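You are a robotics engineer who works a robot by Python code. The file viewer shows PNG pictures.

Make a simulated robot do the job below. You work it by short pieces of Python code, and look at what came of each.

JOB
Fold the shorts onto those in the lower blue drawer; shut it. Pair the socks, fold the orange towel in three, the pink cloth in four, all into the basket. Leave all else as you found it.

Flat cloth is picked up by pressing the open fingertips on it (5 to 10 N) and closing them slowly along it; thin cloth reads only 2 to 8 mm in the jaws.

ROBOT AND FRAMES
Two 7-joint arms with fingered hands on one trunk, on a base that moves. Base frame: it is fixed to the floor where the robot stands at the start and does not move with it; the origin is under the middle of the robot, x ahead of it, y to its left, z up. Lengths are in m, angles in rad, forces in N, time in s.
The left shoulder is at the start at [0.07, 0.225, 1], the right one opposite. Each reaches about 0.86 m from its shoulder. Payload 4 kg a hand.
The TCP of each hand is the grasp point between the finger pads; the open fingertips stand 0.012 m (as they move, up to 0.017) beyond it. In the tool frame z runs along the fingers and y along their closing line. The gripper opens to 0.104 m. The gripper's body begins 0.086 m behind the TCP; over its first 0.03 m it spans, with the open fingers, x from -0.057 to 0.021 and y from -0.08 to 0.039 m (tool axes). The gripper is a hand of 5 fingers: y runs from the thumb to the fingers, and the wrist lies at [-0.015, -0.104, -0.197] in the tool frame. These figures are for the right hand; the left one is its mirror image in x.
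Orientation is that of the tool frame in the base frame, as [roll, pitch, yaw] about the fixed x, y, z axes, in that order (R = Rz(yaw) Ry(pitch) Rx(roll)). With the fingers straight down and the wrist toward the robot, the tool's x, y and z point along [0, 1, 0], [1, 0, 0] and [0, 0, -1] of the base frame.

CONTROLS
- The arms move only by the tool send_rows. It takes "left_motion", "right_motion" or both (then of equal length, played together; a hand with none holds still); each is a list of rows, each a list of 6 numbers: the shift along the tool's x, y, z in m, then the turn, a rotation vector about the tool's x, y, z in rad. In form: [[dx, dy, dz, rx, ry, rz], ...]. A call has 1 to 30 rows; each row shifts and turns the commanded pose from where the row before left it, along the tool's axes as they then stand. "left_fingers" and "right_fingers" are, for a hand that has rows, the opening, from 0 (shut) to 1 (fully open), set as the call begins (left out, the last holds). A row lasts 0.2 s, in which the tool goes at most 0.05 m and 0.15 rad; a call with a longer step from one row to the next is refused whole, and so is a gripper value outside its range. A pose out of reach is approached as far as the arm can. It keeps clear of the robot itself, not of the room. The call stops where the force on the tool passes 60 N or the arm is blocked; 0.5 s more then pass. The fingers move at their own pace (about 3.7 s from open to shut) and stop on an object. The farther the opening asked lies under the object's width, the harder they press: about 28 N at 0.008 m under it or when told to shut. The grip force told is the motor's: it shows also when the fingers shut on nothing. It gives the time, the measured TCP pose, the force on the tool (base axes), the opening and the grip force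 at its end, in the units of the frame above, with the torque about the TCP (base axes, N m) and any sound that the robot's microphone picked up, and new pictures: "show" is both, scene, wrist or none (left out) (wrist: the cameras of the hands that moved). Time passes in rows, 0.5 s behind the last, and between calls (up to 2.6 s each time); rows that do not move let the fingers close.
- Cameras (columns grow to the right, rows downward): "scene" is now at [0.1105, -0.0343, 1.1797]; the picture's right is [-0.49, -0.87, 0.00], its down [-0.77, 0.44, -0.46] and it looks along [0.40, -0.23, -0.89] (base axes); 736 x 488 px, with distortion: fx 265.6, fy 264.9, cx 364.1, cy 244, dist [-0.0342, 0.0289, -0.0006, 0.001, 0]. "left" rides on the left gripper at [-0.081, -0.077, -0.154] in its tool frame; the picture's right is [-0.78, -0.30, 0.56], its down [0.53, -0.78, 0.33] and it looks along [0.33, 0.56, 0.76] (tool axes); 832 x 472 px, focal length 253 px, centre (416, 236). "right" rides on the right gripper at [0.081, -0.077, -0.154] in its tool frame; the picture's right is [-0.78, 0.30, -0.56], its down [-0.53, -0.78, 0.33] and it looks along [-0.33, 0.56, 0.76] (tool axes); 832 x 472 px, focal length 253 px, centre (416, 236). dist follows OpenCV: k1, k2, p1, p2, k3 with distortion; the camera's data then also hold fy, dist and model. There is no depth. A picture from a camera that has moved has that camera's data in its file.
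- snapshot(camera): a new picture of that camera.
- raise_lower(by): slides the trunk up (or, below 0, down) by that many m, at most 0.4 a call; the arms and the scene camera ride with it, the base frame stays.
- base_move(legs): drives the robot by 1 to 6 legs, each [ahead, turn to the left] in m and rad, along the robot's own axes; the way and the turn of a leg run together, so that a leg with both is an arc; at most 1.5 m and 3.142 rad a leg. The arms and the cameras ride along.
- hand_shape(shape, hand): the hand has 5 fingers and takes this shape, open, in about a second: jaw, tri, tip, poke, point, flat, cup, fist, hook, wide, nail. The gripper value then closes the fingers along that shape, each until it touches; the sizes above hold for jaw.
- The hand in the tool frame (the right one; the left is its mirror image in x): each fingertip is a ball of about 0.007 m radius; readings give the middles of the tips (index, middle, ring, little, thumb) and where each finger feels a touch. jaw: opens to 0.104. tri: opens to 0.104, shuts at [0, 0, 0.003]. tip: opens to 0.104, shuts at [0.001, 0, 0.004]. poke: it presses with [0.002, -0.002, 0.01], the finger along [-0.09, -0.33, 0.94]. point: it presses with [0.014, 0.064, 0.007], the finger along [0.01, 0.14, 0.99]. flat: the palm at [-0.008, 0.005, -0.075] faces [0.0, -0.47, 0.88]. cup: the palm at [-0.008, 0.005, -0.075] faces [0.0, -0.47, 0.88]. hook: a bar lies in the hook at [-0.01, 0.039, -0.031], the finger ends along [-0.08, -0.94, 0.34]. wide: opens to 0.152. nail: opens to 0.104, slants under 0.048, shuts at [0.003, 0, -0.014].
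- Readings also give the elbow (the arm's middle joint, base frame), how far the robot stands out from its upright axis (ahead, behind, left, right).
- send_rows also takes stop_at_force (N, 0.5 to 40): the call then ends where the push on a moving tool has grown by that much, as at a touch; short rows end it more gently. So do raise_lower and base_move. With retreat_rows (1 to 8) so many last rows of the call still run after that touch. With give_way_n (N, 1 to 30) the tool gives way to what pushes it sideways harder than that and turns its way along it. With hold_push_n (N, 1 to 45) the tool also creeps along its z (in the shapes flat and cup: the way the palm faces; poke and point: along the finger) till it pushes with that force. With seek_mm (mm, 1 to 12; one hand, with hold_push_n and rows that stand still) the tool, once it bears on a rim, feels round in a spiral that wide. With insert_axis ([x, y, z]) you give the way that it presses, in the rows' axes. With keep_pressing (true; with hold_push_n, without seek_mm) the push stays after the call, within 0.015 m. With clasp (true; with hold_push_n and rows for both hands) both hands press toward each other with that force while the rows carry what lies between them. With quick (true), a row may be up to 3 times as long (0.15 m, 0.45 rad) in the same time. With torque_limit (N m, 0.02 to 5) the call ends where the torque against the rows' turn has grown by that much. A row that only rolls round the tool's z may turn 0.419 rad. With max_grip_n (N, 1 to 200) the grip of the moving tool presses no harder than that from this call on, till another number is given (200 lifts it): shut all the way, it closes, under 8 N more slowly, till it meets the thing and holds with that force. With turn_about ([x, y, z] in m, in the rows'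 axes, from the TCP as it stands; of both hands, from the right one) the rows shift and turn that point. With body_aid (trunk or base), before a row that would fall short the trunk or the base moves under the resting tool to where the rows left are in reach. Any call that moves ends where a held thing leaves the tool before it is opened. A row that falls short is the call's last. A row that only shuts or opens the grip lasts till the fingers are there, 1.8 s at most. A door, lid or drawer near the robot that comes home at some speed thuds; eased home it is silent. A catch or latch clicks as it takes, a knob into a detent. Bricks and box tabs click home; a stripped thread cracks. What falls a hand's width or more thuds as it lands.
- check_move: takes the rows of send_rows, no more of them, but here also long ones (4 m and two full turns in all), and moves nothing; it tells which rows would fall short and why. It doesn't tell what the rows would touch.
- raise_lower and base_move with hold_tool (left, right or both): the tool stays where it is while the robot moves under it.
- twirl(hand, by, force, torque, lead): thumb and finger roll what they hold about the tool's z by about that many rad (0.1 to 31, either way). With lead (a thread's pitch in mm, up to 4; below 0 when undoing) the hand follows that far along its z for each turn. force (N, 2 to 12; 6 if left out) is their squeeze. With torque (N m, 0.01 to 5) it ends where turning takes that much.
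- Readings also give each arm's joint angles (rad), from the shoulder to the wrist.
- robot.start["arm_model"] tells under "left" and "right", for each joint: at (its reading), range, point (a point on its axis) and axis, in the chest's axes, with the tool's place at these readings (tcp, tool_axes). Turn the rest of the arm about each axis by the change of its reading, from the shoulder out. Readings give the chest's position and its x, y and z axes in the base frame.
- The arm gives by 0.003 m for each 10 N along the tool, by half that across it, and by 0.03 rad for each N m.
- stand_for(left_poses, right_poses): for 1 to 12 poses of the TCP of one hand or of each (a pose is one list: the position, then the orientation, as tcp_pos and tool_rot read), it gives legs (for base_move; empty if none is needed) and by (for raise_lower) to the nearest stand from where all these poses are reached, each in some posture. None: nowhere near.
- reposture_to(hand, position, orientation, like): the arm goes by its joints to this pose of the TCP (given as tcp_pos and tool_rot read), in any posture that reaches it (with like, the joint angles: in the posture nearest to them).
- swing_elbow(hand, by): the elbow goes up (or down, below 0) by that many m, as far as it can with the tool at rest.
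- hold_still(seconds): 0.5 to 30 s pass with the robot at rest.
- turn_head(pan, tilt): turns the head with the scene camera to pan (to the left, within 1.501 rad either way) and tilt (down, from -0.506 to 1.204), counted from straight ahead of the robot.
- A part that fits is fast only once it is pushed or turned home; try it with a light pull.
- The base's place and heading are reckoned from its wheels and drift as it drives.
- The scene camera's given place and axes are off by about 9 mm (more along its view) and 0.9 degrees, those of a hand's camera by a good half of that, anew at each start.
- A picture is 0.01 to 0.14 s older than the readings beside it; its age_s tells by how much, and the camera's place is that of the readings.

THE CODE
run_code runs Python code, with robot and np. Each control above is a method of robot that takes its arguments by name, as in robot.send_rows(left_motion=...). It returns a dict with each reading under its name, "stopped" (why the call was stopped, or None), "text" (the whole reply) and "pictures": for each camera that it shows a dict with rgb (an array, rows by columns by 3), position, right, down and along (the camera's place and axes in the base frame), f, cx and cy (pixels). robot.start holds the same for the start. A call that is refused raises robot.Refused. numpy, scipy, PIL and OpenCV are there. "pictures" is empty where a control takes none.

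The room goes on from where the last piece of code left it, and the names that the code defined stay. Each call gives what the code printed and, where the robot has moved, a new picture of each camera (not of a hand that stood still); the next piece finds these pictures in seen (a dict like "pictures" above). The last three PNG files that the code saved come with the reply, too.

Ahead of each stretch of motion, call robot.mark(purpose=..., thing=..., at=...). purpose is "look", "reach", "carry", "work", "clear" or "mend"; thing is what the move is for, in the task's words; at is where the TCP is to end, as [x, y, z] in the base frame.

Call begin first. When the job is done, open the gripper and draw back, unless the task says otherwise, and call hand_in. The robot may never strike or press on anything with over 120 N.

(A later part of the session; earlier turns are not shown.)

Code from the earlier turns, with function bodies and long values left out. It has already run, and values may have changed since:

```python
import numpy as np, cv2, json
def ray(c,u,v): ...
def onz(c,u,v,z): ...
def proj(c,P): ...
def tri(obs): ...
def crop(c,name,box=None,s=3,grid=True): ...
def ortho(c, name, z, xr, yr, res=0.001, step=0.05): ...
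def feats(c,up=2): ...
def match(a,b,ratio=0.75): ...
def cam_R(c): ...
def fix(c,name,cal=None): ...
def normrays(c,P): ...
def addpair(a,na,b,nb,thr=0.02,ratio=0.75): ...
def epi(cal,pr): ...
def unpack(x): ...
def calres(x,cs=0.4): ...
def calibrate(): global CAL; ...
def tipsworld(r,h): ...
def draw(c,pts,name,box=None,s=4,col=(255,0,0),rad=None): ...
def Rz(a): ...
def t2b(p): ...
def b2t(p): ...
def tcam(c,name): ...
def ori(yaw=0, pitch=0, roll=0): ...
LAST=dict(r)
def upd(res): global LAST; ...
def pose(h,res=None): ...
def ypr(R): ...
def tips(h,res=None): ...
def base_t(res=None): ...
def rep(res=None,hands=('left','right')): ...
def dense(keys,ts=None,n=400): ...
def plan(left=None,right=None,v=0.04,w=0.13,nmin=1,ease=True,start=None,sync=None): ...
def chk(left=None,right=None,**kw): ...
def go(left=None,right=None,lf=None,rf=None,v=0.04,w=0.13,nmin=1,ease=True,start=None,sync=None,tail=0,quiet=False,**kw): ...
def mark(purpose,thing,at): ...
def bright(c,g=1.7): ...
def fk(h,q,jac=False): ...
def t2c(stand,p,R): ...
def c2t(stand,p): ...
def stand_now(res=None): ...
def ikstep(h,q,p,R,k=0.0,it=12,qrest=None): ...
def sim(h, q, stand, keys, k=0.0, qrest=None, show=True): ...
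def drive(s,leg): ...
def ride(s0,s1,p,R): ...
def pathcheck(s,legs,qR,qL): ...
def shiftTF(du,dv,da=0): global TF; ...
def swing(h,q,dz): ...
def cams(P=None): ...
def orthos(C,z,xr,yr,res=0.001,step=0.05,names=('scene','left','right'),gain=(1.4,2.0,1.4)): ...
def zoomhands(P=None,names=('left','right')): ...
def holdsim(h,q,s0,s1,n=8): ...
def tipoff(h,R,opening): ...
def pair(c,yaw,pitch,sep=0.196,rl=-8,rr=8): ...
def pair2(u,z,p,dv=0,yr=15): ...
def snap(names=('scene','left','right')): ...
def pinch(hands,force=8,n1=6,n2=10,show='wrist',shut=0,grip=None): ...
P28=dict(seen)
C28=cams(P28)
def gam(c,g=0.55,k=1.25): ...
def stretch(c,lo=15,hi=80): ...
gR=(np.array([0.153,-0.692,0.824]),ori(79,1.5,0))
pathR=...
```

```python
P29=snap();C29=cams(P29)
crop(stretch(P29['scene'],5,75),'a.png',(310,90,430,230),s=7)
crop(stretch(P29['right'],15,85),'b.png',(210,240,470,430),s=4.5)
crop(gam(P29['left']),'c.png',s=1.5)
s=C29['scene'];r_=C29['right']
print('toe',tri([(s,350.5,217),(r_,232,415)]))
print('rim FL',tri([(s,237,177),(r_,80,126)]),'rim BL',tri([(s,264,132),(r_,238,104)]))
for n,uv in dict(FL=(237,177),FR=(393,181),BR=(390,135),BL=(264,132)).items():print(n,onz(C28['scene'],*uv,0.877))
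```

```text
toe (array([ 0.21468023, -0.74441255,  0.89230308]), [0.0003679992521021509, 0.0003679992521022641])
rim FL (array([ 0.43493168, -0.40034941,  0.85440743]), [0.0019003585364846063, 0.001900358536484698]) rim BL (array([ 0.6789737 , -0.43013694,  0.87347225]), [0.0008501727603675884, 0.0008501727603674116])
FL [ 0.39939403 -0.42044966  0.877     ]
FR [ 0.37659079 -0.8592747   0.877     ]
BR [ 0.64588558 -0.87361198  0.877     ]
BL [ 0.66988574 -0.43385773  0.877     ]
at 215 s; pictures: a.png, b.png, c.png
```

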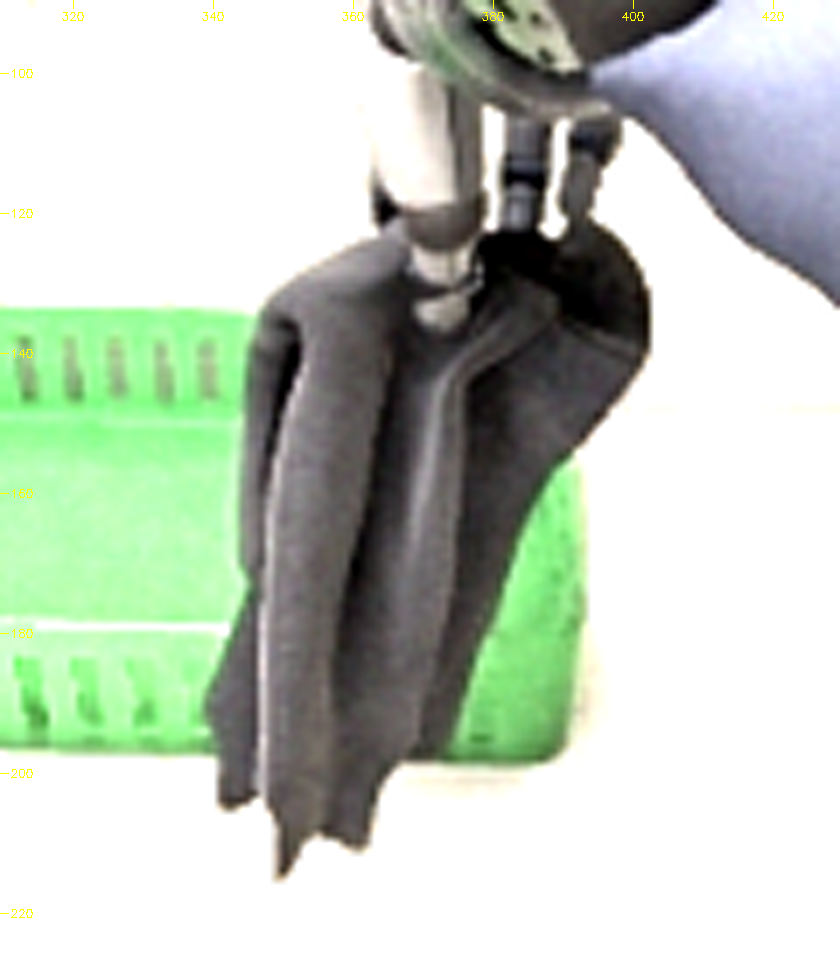

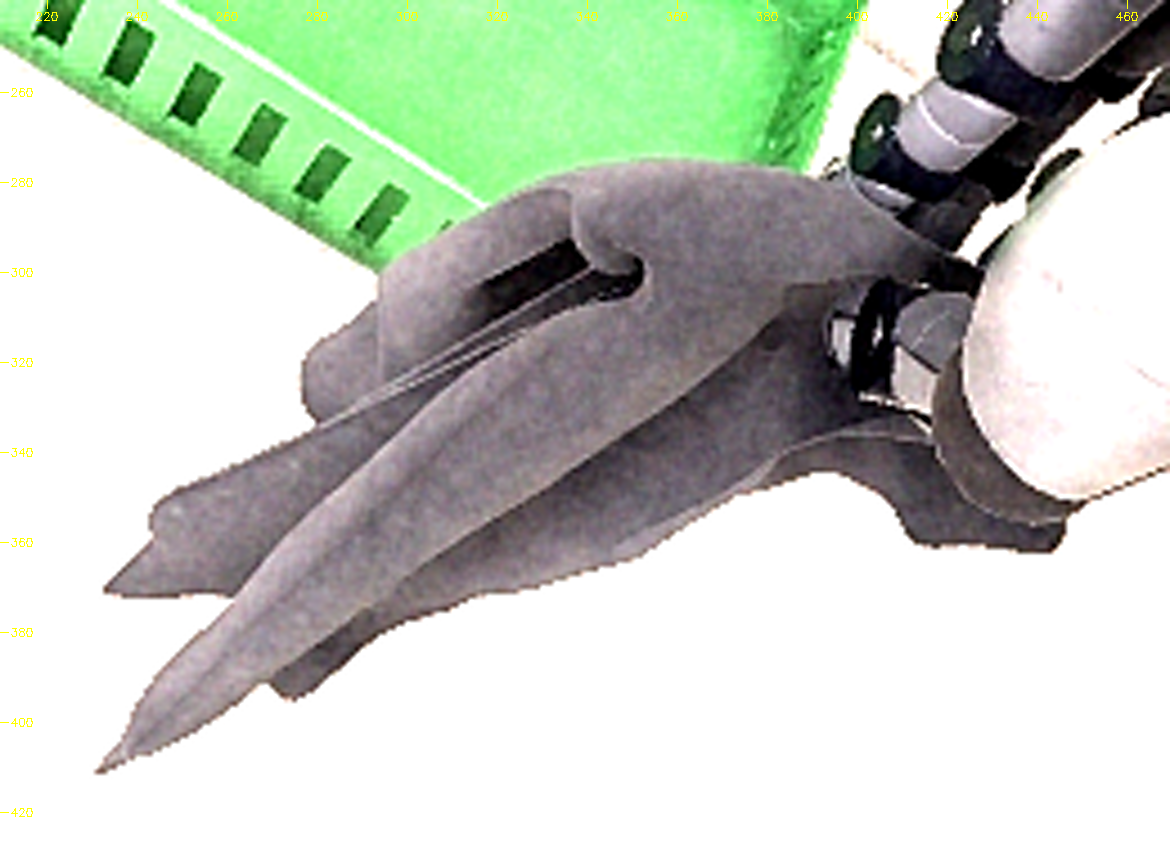

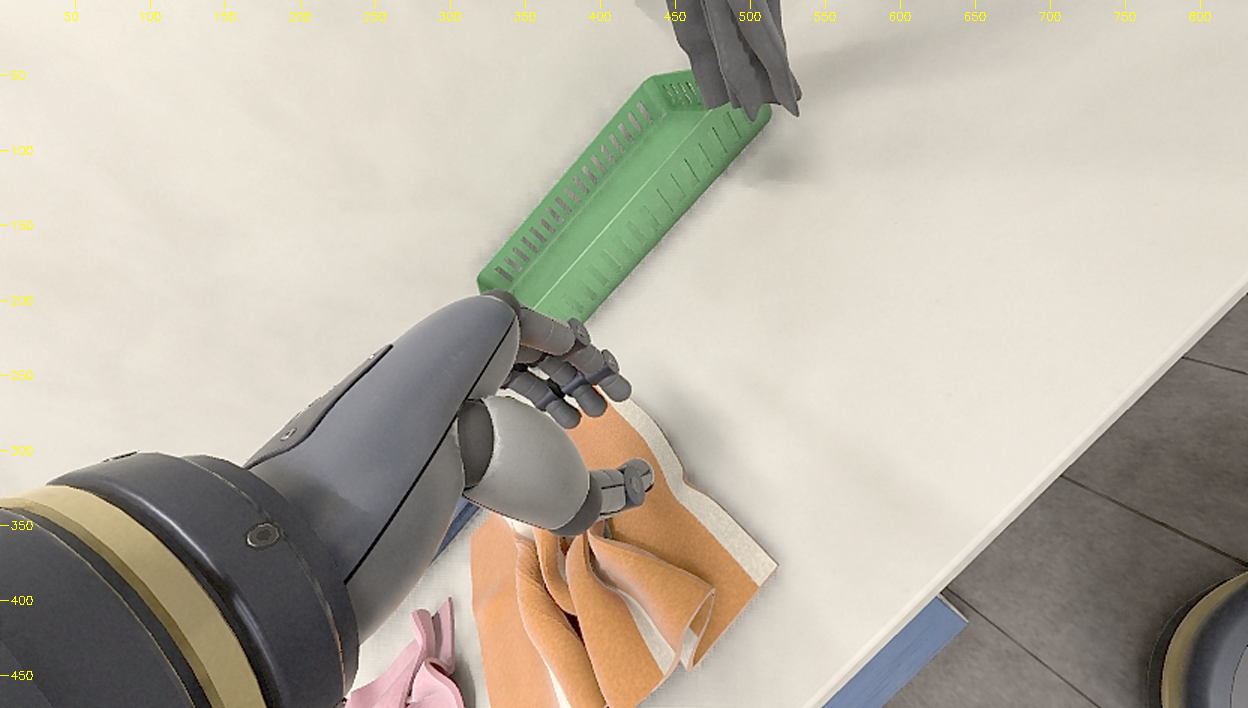

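```python
l_=C29['left']
print('A toe',tri([(s,349.5,215),(r_,231,411),(l_,532,76)]))
print('B toe',tri([(s,341.5,205),(r_,233,371),(l_,502,79)]))
print('A toe2',tri([(s,361,211),(r_,275,395)]))
print('cuff',tri([(r_,279,330),(l_,472,72)]))
crop(gam(P29['left']),'c.png',(420,0,560,100),s=8)
```

```text
A toe (array([ 0.21541946, -0.74181897,  0.89830504]), [0.0003681783857192366, 0.00020408162817154275, 0.0002814798782973158])
B toe (array([ 0.23807137, -0.72350886,  0.91074185]), [0.0015211554849793721, 0.0008465738381224216, 0.0010006739782964])
A toe2 (array([ 0.24179449, -0.77000998,  0.88701951]), [0.0013214688594129424, 0.0013214688594130868])
cuff (array([ 0.28971323, -0.73273877,  0.91874696]), [0.00620299861294771, 0.006202998612947854])
at 215 s; pictures: c.png
```

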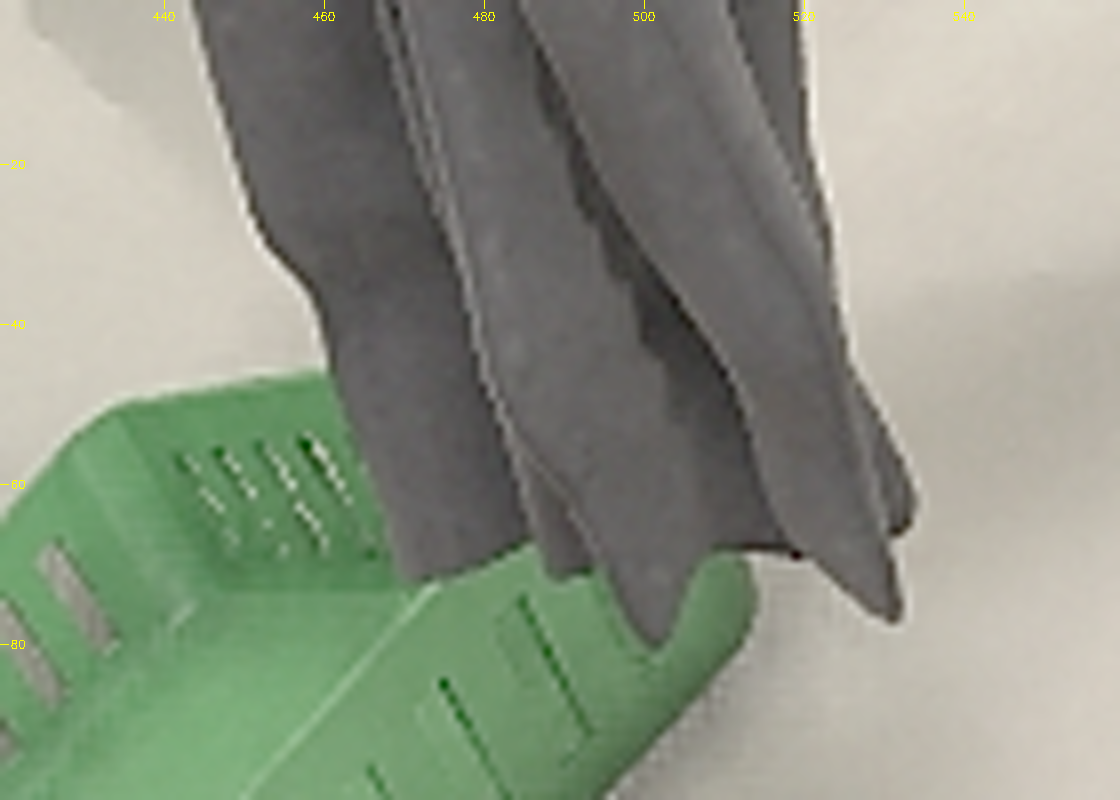

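```python
upd(robot.base_move(legs=[[0.185,0]]));rep()
```

```text
t 217.0 stopped None base [-0.197 -0.762 -0.031] chest z 1.1321 out [0.68, 0.27, 0.62, 0.36]
  left [ 0.2859 -0.5057  0.9295] ypr [-20.1  11.9   0.1] F [ 0.6 -1.   0.1] w 0.031 g 0.1 elb [-0.06 -0.22  1.07] q [0.43, 1.35, -0.45, 2.32, 0.94, -0.97, 0.64]
  right [ 0.4566 -0.7919  1.0835] ypr [ 3.2 21.8  0. ] F [-1.2 -0.3 -0.2] w 0.0 g 28.0 elb [ 0.18 -1.06  1.06] q [1.32, 0.23, -0.94, 1.65, 0.42, -1.58, 0.89]
    stops so far : 1
at 217 s; pictures: scene, right, left
```

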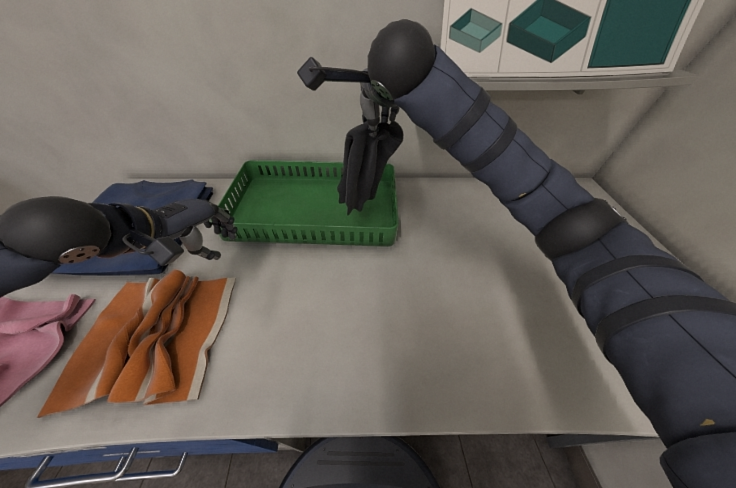

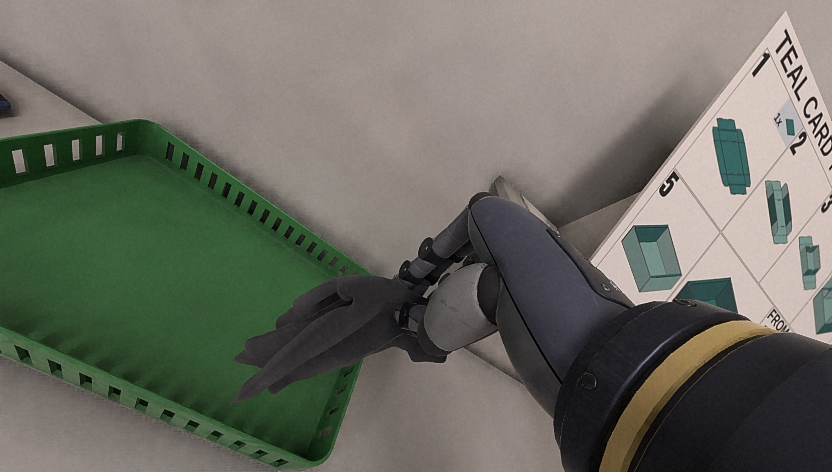

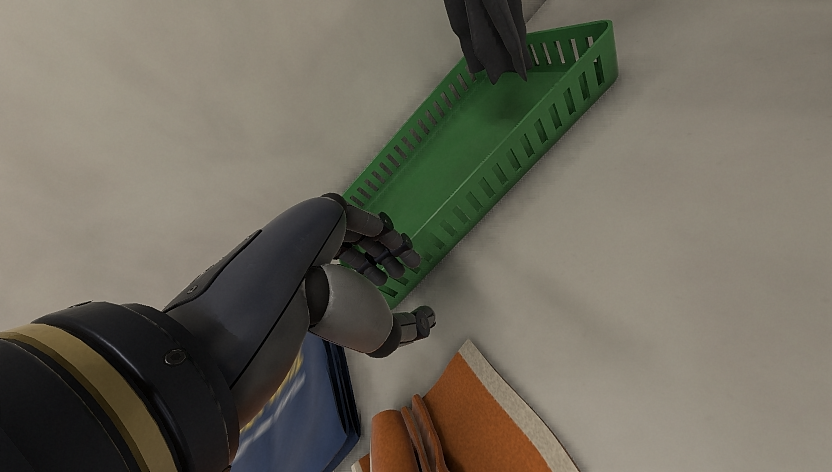

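```python
P30=dict(seen);C30=cams(P30);s,l_,r_=C30['scene'],C30['left'],C30['right']
print('rim FR',tri([(s,398,227.5),(l_,610,22),(r_,312,467)]),'rim BL',tri([(s,245.5,161),(r_,146,120)]))
ortho(gam(s),'a.png',0.868,(0.3,0.75),(-0.95,-0.35),res=0.0006)
ortho(gam(r_),'b.png',0.868,(0.3,0.75),(-0.95,-0.35),res=0.0006)
ortho(bright(s,1.4),'c.png',0.804,(-0.03,0.45),(-0.6,0.05),res=0.0006)
print('toe',tri([(s,349,215),(r_,233,404),(l_,525,81)]))
```

```text
rim FR (array([ 0.39028762, -0.85546482,  0.86802318]), [0.0072398448106634795, 0.004689294258016051, 0.007164310612550809]) rim BL (array([ 0.69016617, -0.41817143,  0.86183693]), [0.0017901751679623892, 0.0017901751679622695])
toe (array([ 0.40673704, -0.74596567,  0.89380554]), [0.0019059765712051428, 0.0008276783242552114, 0.0026233845865558988])
at 217 s; pictures: a.png, b.png, c.png
```

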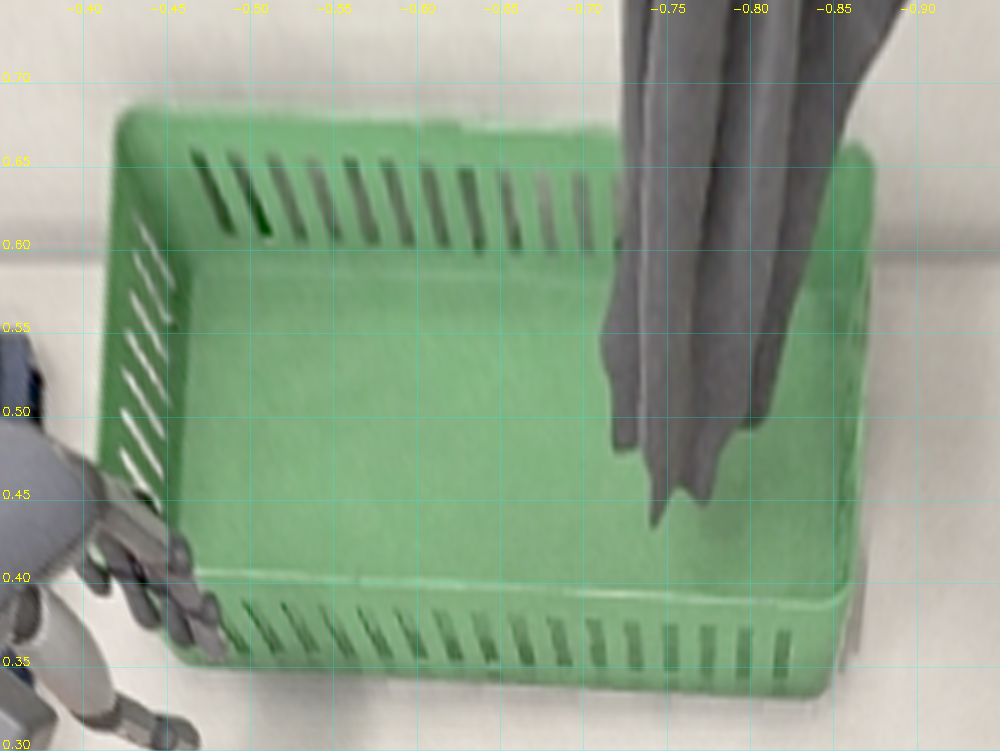

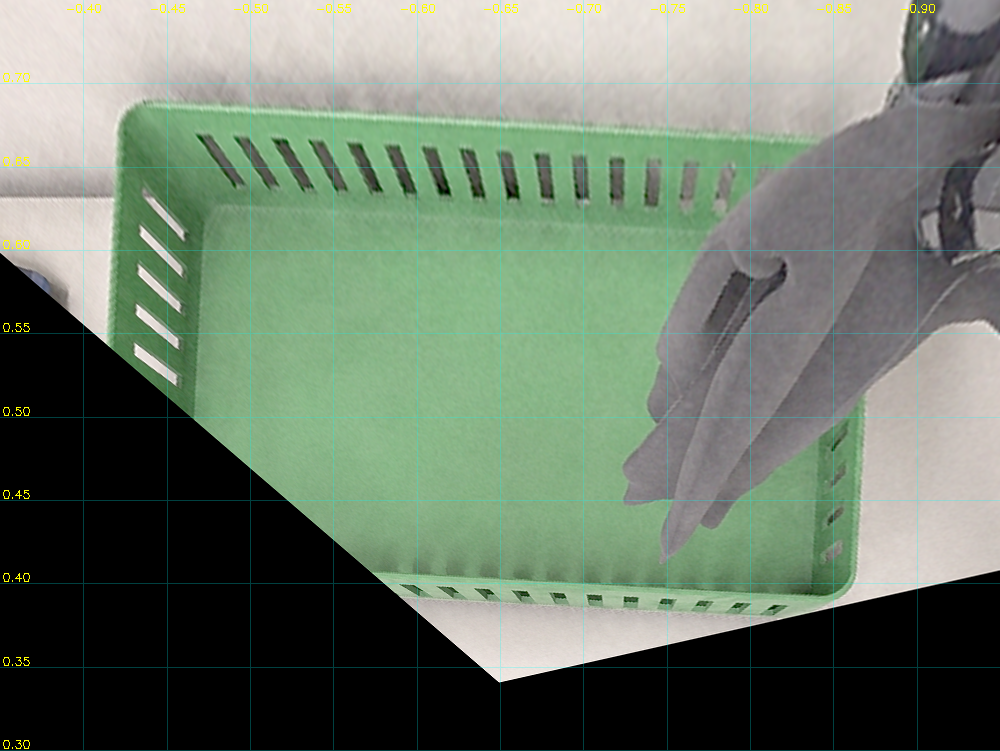

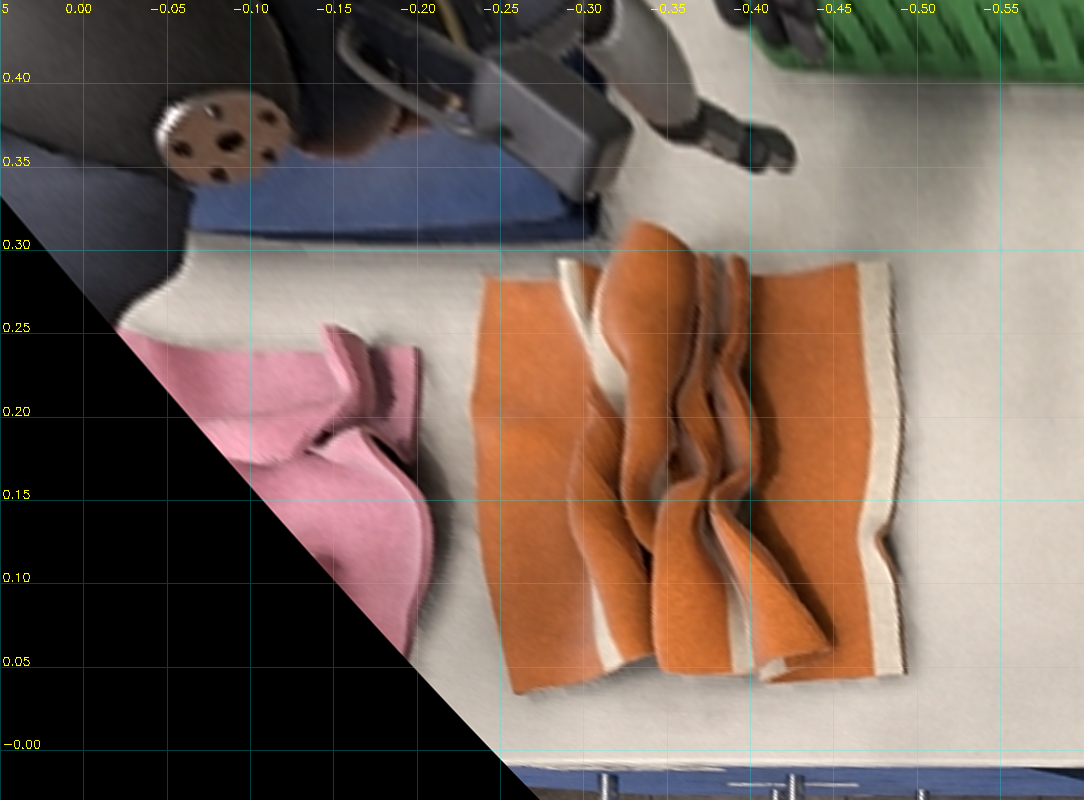

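```python
pathR=[([0.468,-0.803,1.035],ori(3,16,0)),([0.447,-0.808,0.998],ori(3,12,0)),([0.450,-0.808,0.963],ori(3,12,0)),([0.515,-0.803,0.925],ori(3,18,0)),([0.578,-0.798,0.875],ori(4,24,0)),([0.620,-0.795,0.832],ori(5,28,0))]
o=sim('right',LAST['right_joint angles'],stand_now(),[pose('right')]+pathR)
mark('carry','paired socks into the basket',pathR[-1][0])
if chk(right=pathR,v=0.025):
    go(right=pathR,v=0.025,show='both')
    P31=dict(LAST['pictures']);C31=cams(P31)
    crop(gam(P31['right'],0.6,1.4),'a.png',s=1.6)
```

```text
right end q [1.12, -0.02, -1.08, 0.65, 0.06, -0.56, 0.98] elbow [ 0.17 -0.97  1.  ] max err 0.0 0.0 elbow v [-1.07 -0.97] zmin 0.99
16 rows; every row is in reach
t 221.8 stopped None base [-0.197 -0.762 -0.031] chest z 1.1315 out [0.84, 0.27, 0.62, 0.31]
  right [ 0.6185 -0.7947  0.8337] ypr [ 4.8 27.9  0.1] F [-2.2 -0.7  1.6] w 0.0 g 28.2 elb [ 0.17 -0.98  0.99] q [1.12, -0.02, -1.08, 0.67, 0.06, -0.58, 0.98]
    right joints allow a turn about the tool's z of : [0.524, -0.349]
    stops so far : 1
at 222 s; pictures: scene, right, a.png
```

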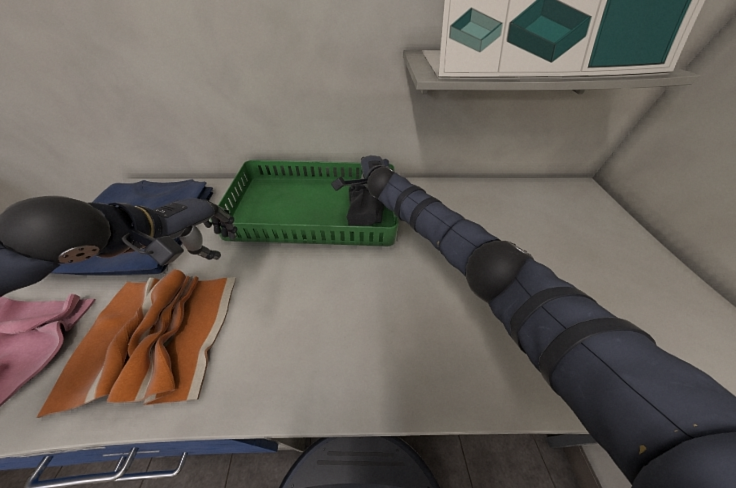

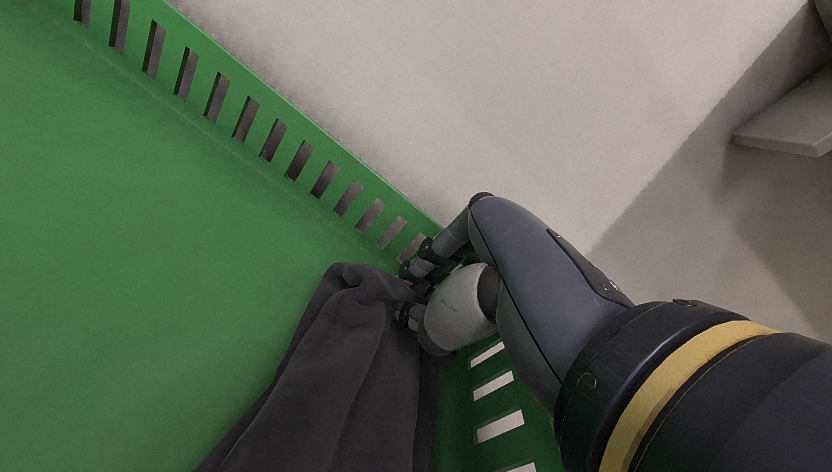

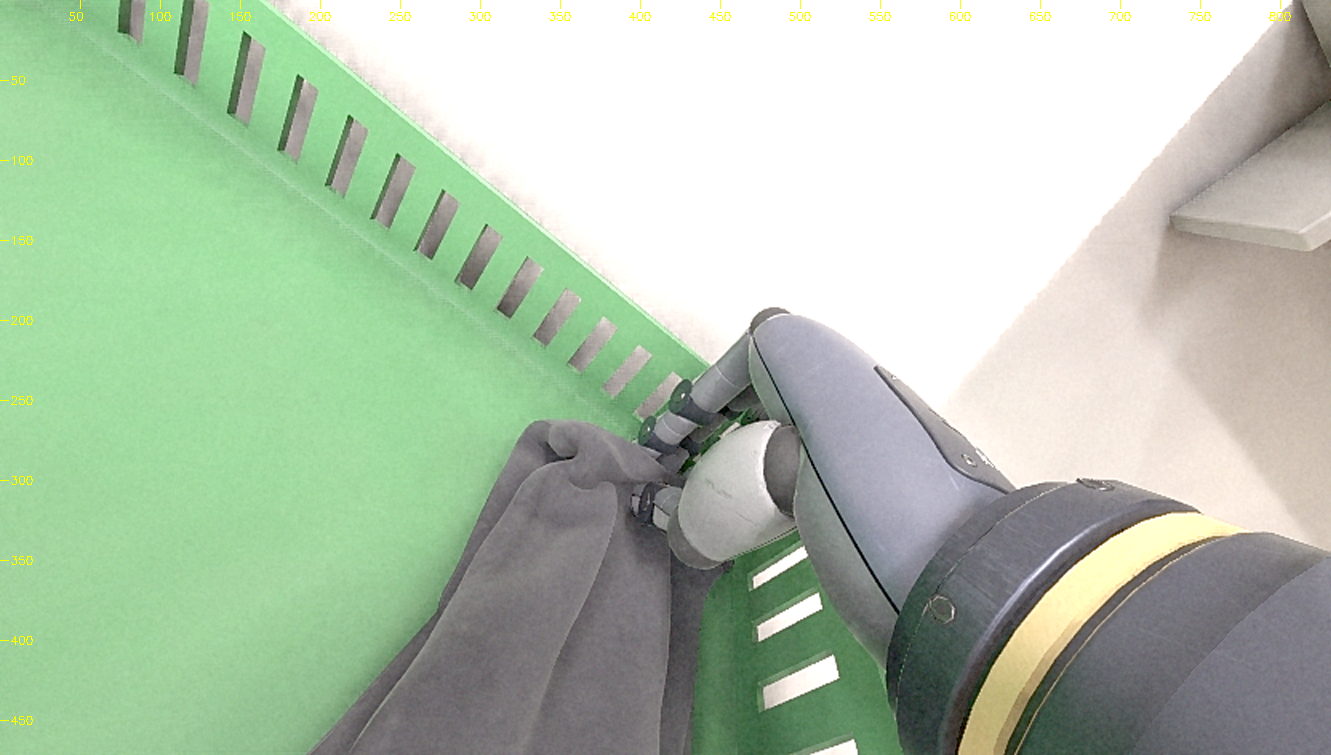

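```python
mark('clear','paired socks',[0.45,-0.82,0.98])
go(right=[([0.622,-0.795,0.838],ori(5,26,0))],rf=0.27,tail=3,quiet=True)
pathR=[([0.622,-0.796,0.875],ori(5,26,0)),([0.56,-0.81,0.94],ori(3,18,0)),([0.45,-0.83,0.97],ori(0,8,0))]
if chk(right=pathR):
    go(right=pathR,v=0.035,show='both')
    P32=dict(LAST['pictures']);C32=cams(P32)
    ortho(stretch(C32['right'],10,90),'a.png',0.818,(0.35,0.72),(-0.92,-0.62),res=0.0004)
    ortho(stretch(C32['scene'],5,80),'b.png',0.818,(0.35,0.72),(-0.92,-0.62),res=0.0004)
```

```text
8 rows; every row is in reach
t 225.2 stopped None base [-0.197 -0.762 -0.031] chest z 1.132 out [0.7, 0.27, 0.62, 0.39]
  right [ 0.4499 -0.8308  0.9708] ypr [0.5 7.8 0. ] F [ 1.6 -1.7 -0.8] w 0.0275 g 0.1 elb [ 0.16 -1.09  1.03] q [1.21, 0.32, -1.0, 1.59, 0.54, -1.55, 0.91]
    right joints allow a turn about the tool's z of : [1.92, -2.094]
    stops so far : 1
at 225 s; pictures: scene, right, a.png, b.png
```

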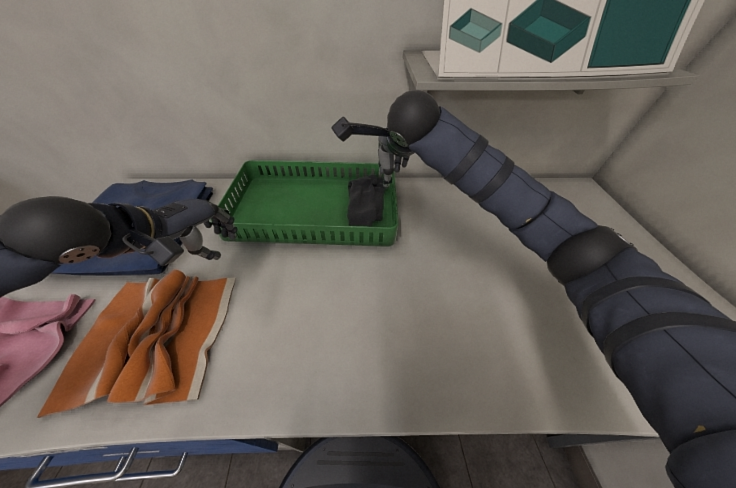

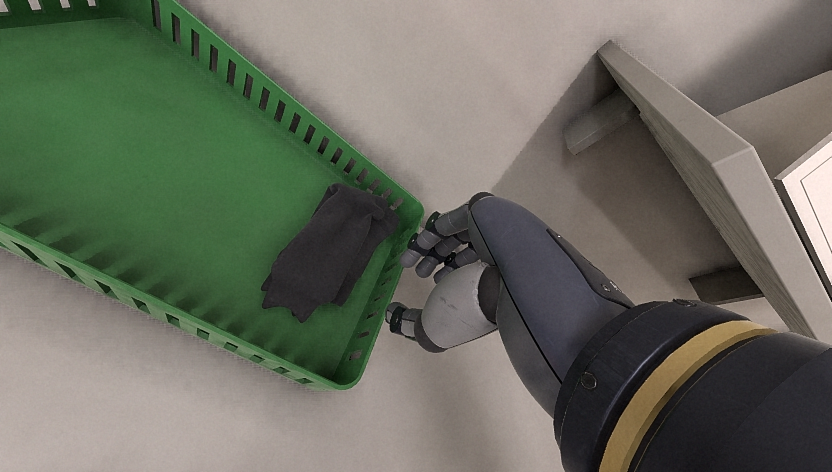

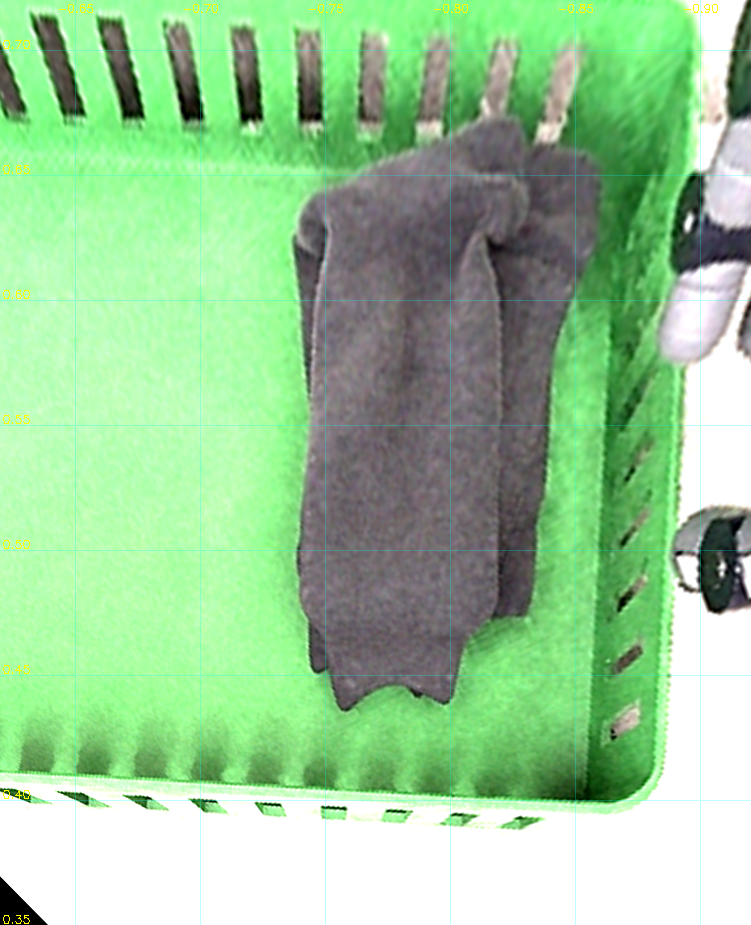

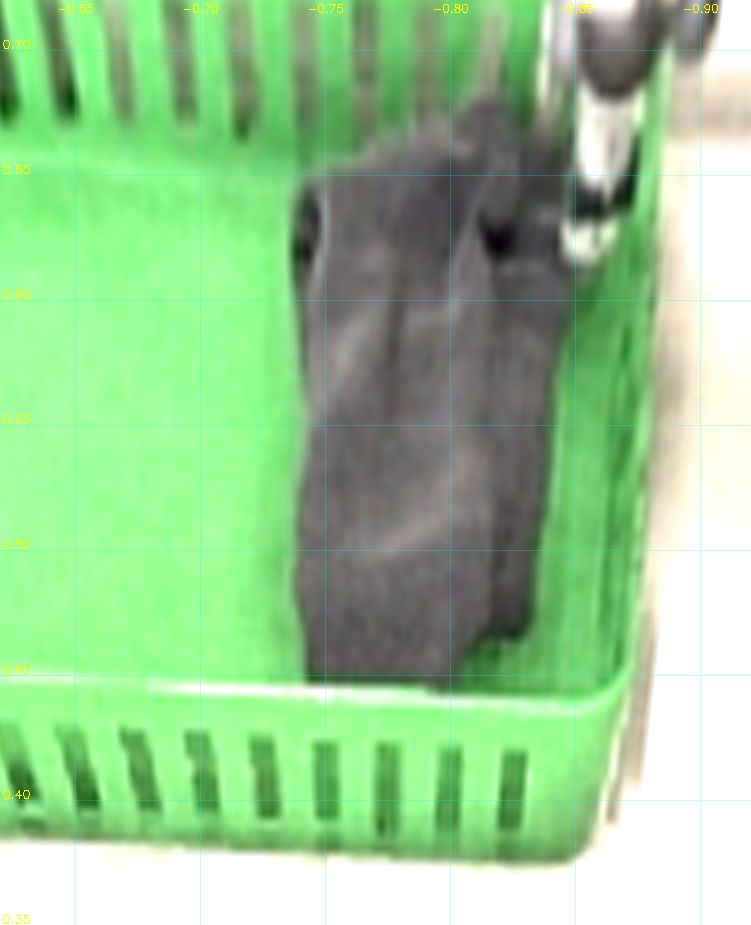

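```python
P=snap(); C=cams(P)
print(rep())
from PIL import Image
Image.fromarray(P['scene']['rgb']).resize((1472,976),Image.LANCZOS).save('a.png')
Image.fromarray(P['left']['rgb']).resize((1664,944),Image.LANCZOS).save('b.png')
```

```text
t 225.2 stopped None base [-0.197 -0.762 -0.031] chest z 1.132 out [0.7, 0.27, 0.62, 0.39]
  left [ 0.2846 -0.5059  0.9304] ypr [-20.1  12.    0.2] F [0.6 0.6 0.2] w 0.031 g 0.1 elb [-0.06 -0.22  1.07] q [0.43, 1.35, -0.45, 2.32, 0.94, -0.97, 0.64]
  right [ 0.4499 -0.8308  0.9708] ypr [0.5 7.8 0. ] F [ 1.6 -1.7 -0.8] w 0.0275 g 0.1 elb [ 0.16 -1.09  1.03] q [1.21, 0.32, -1.0, 1.59, 0.54, -1.55, 0.91]
    right joints allow a turn about the tool's z of : [1.92, -2.094]
    stops so far : 1
None
at 225 s; pictures: a.png, b.png
```

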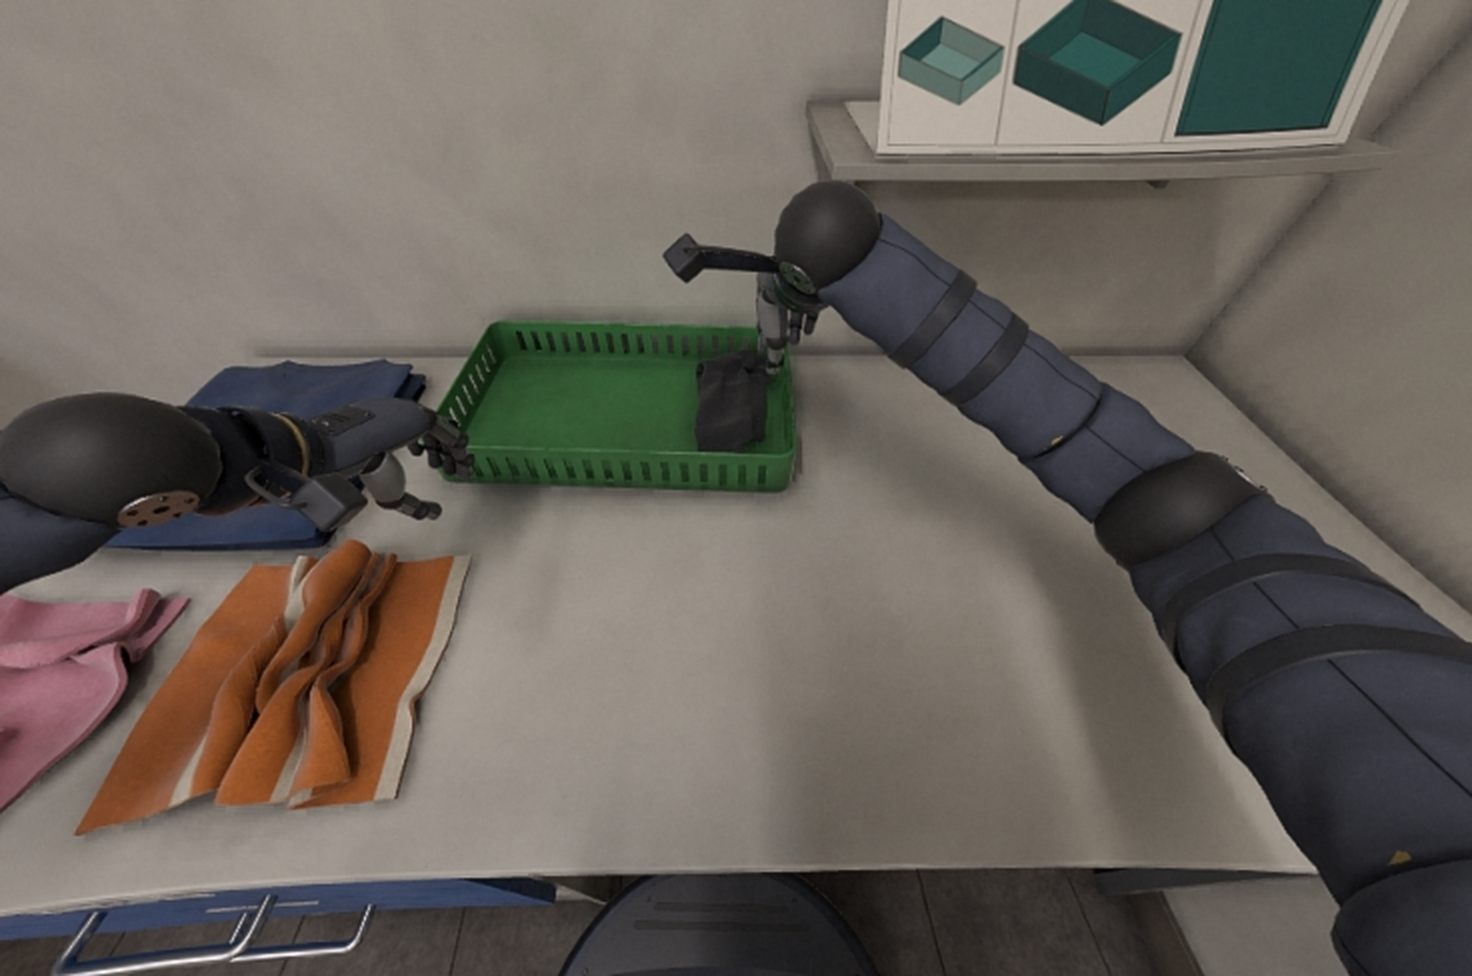

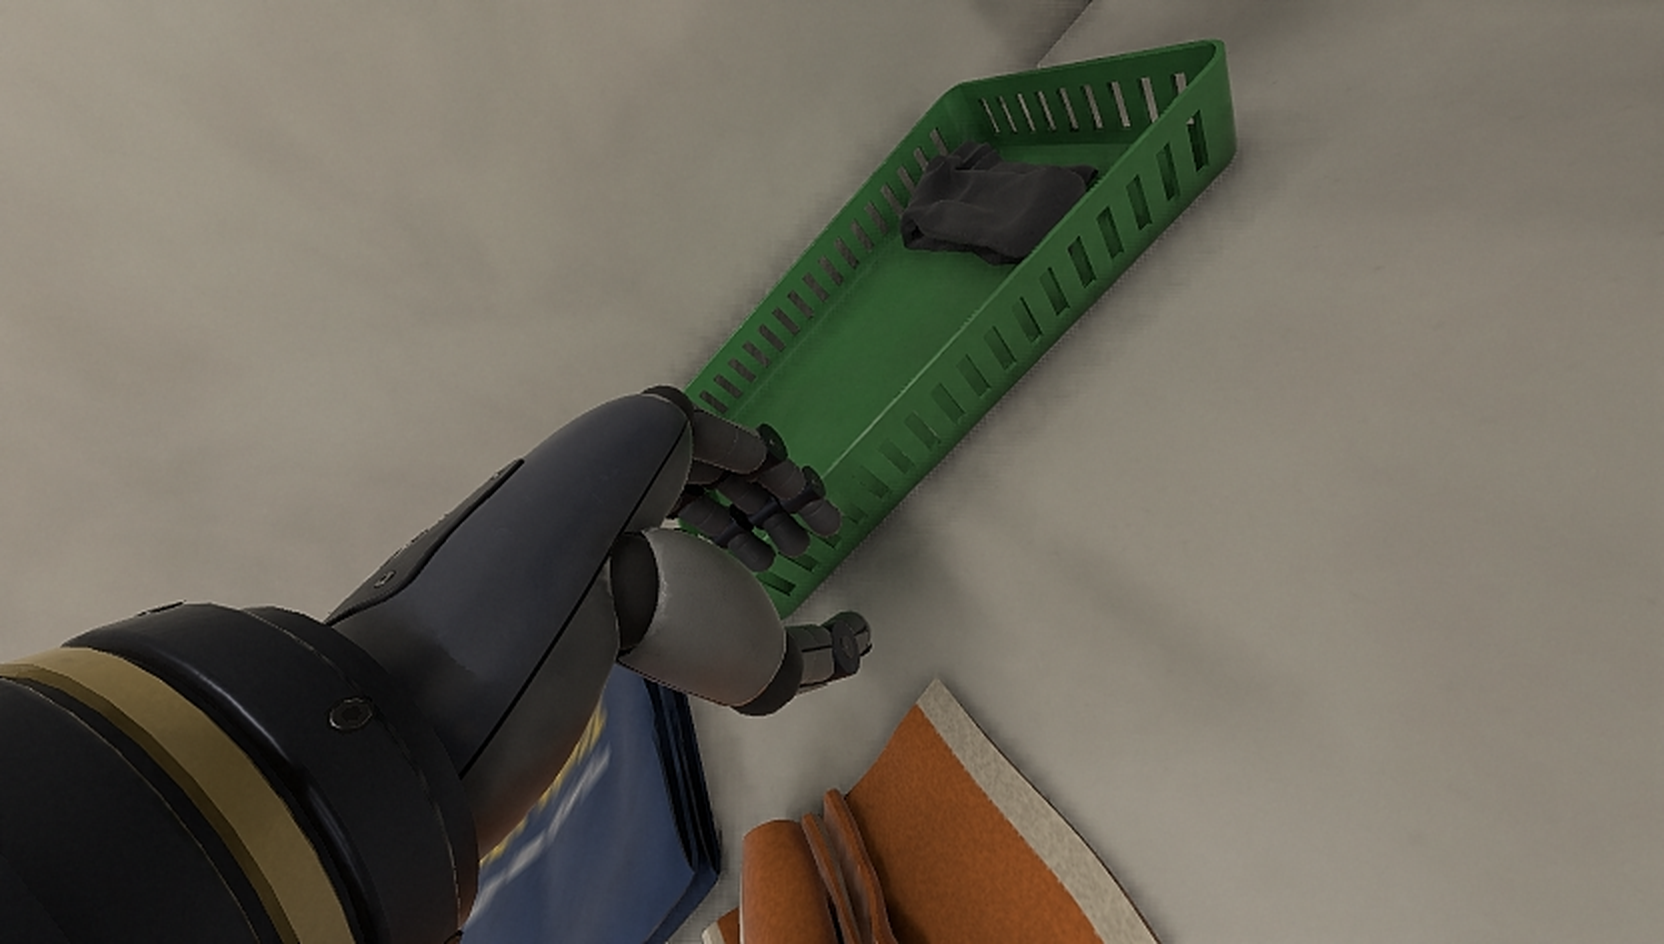

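```python
crop(C['scene'],'a.png',(20,255,260,430),6)
ortho(C['scene'],'b.png',0.805,(-0.05,0.45),(-0.9,0.05),res=0.0007)
```

```text
at 225 s; pictures: a.png, b.png
```

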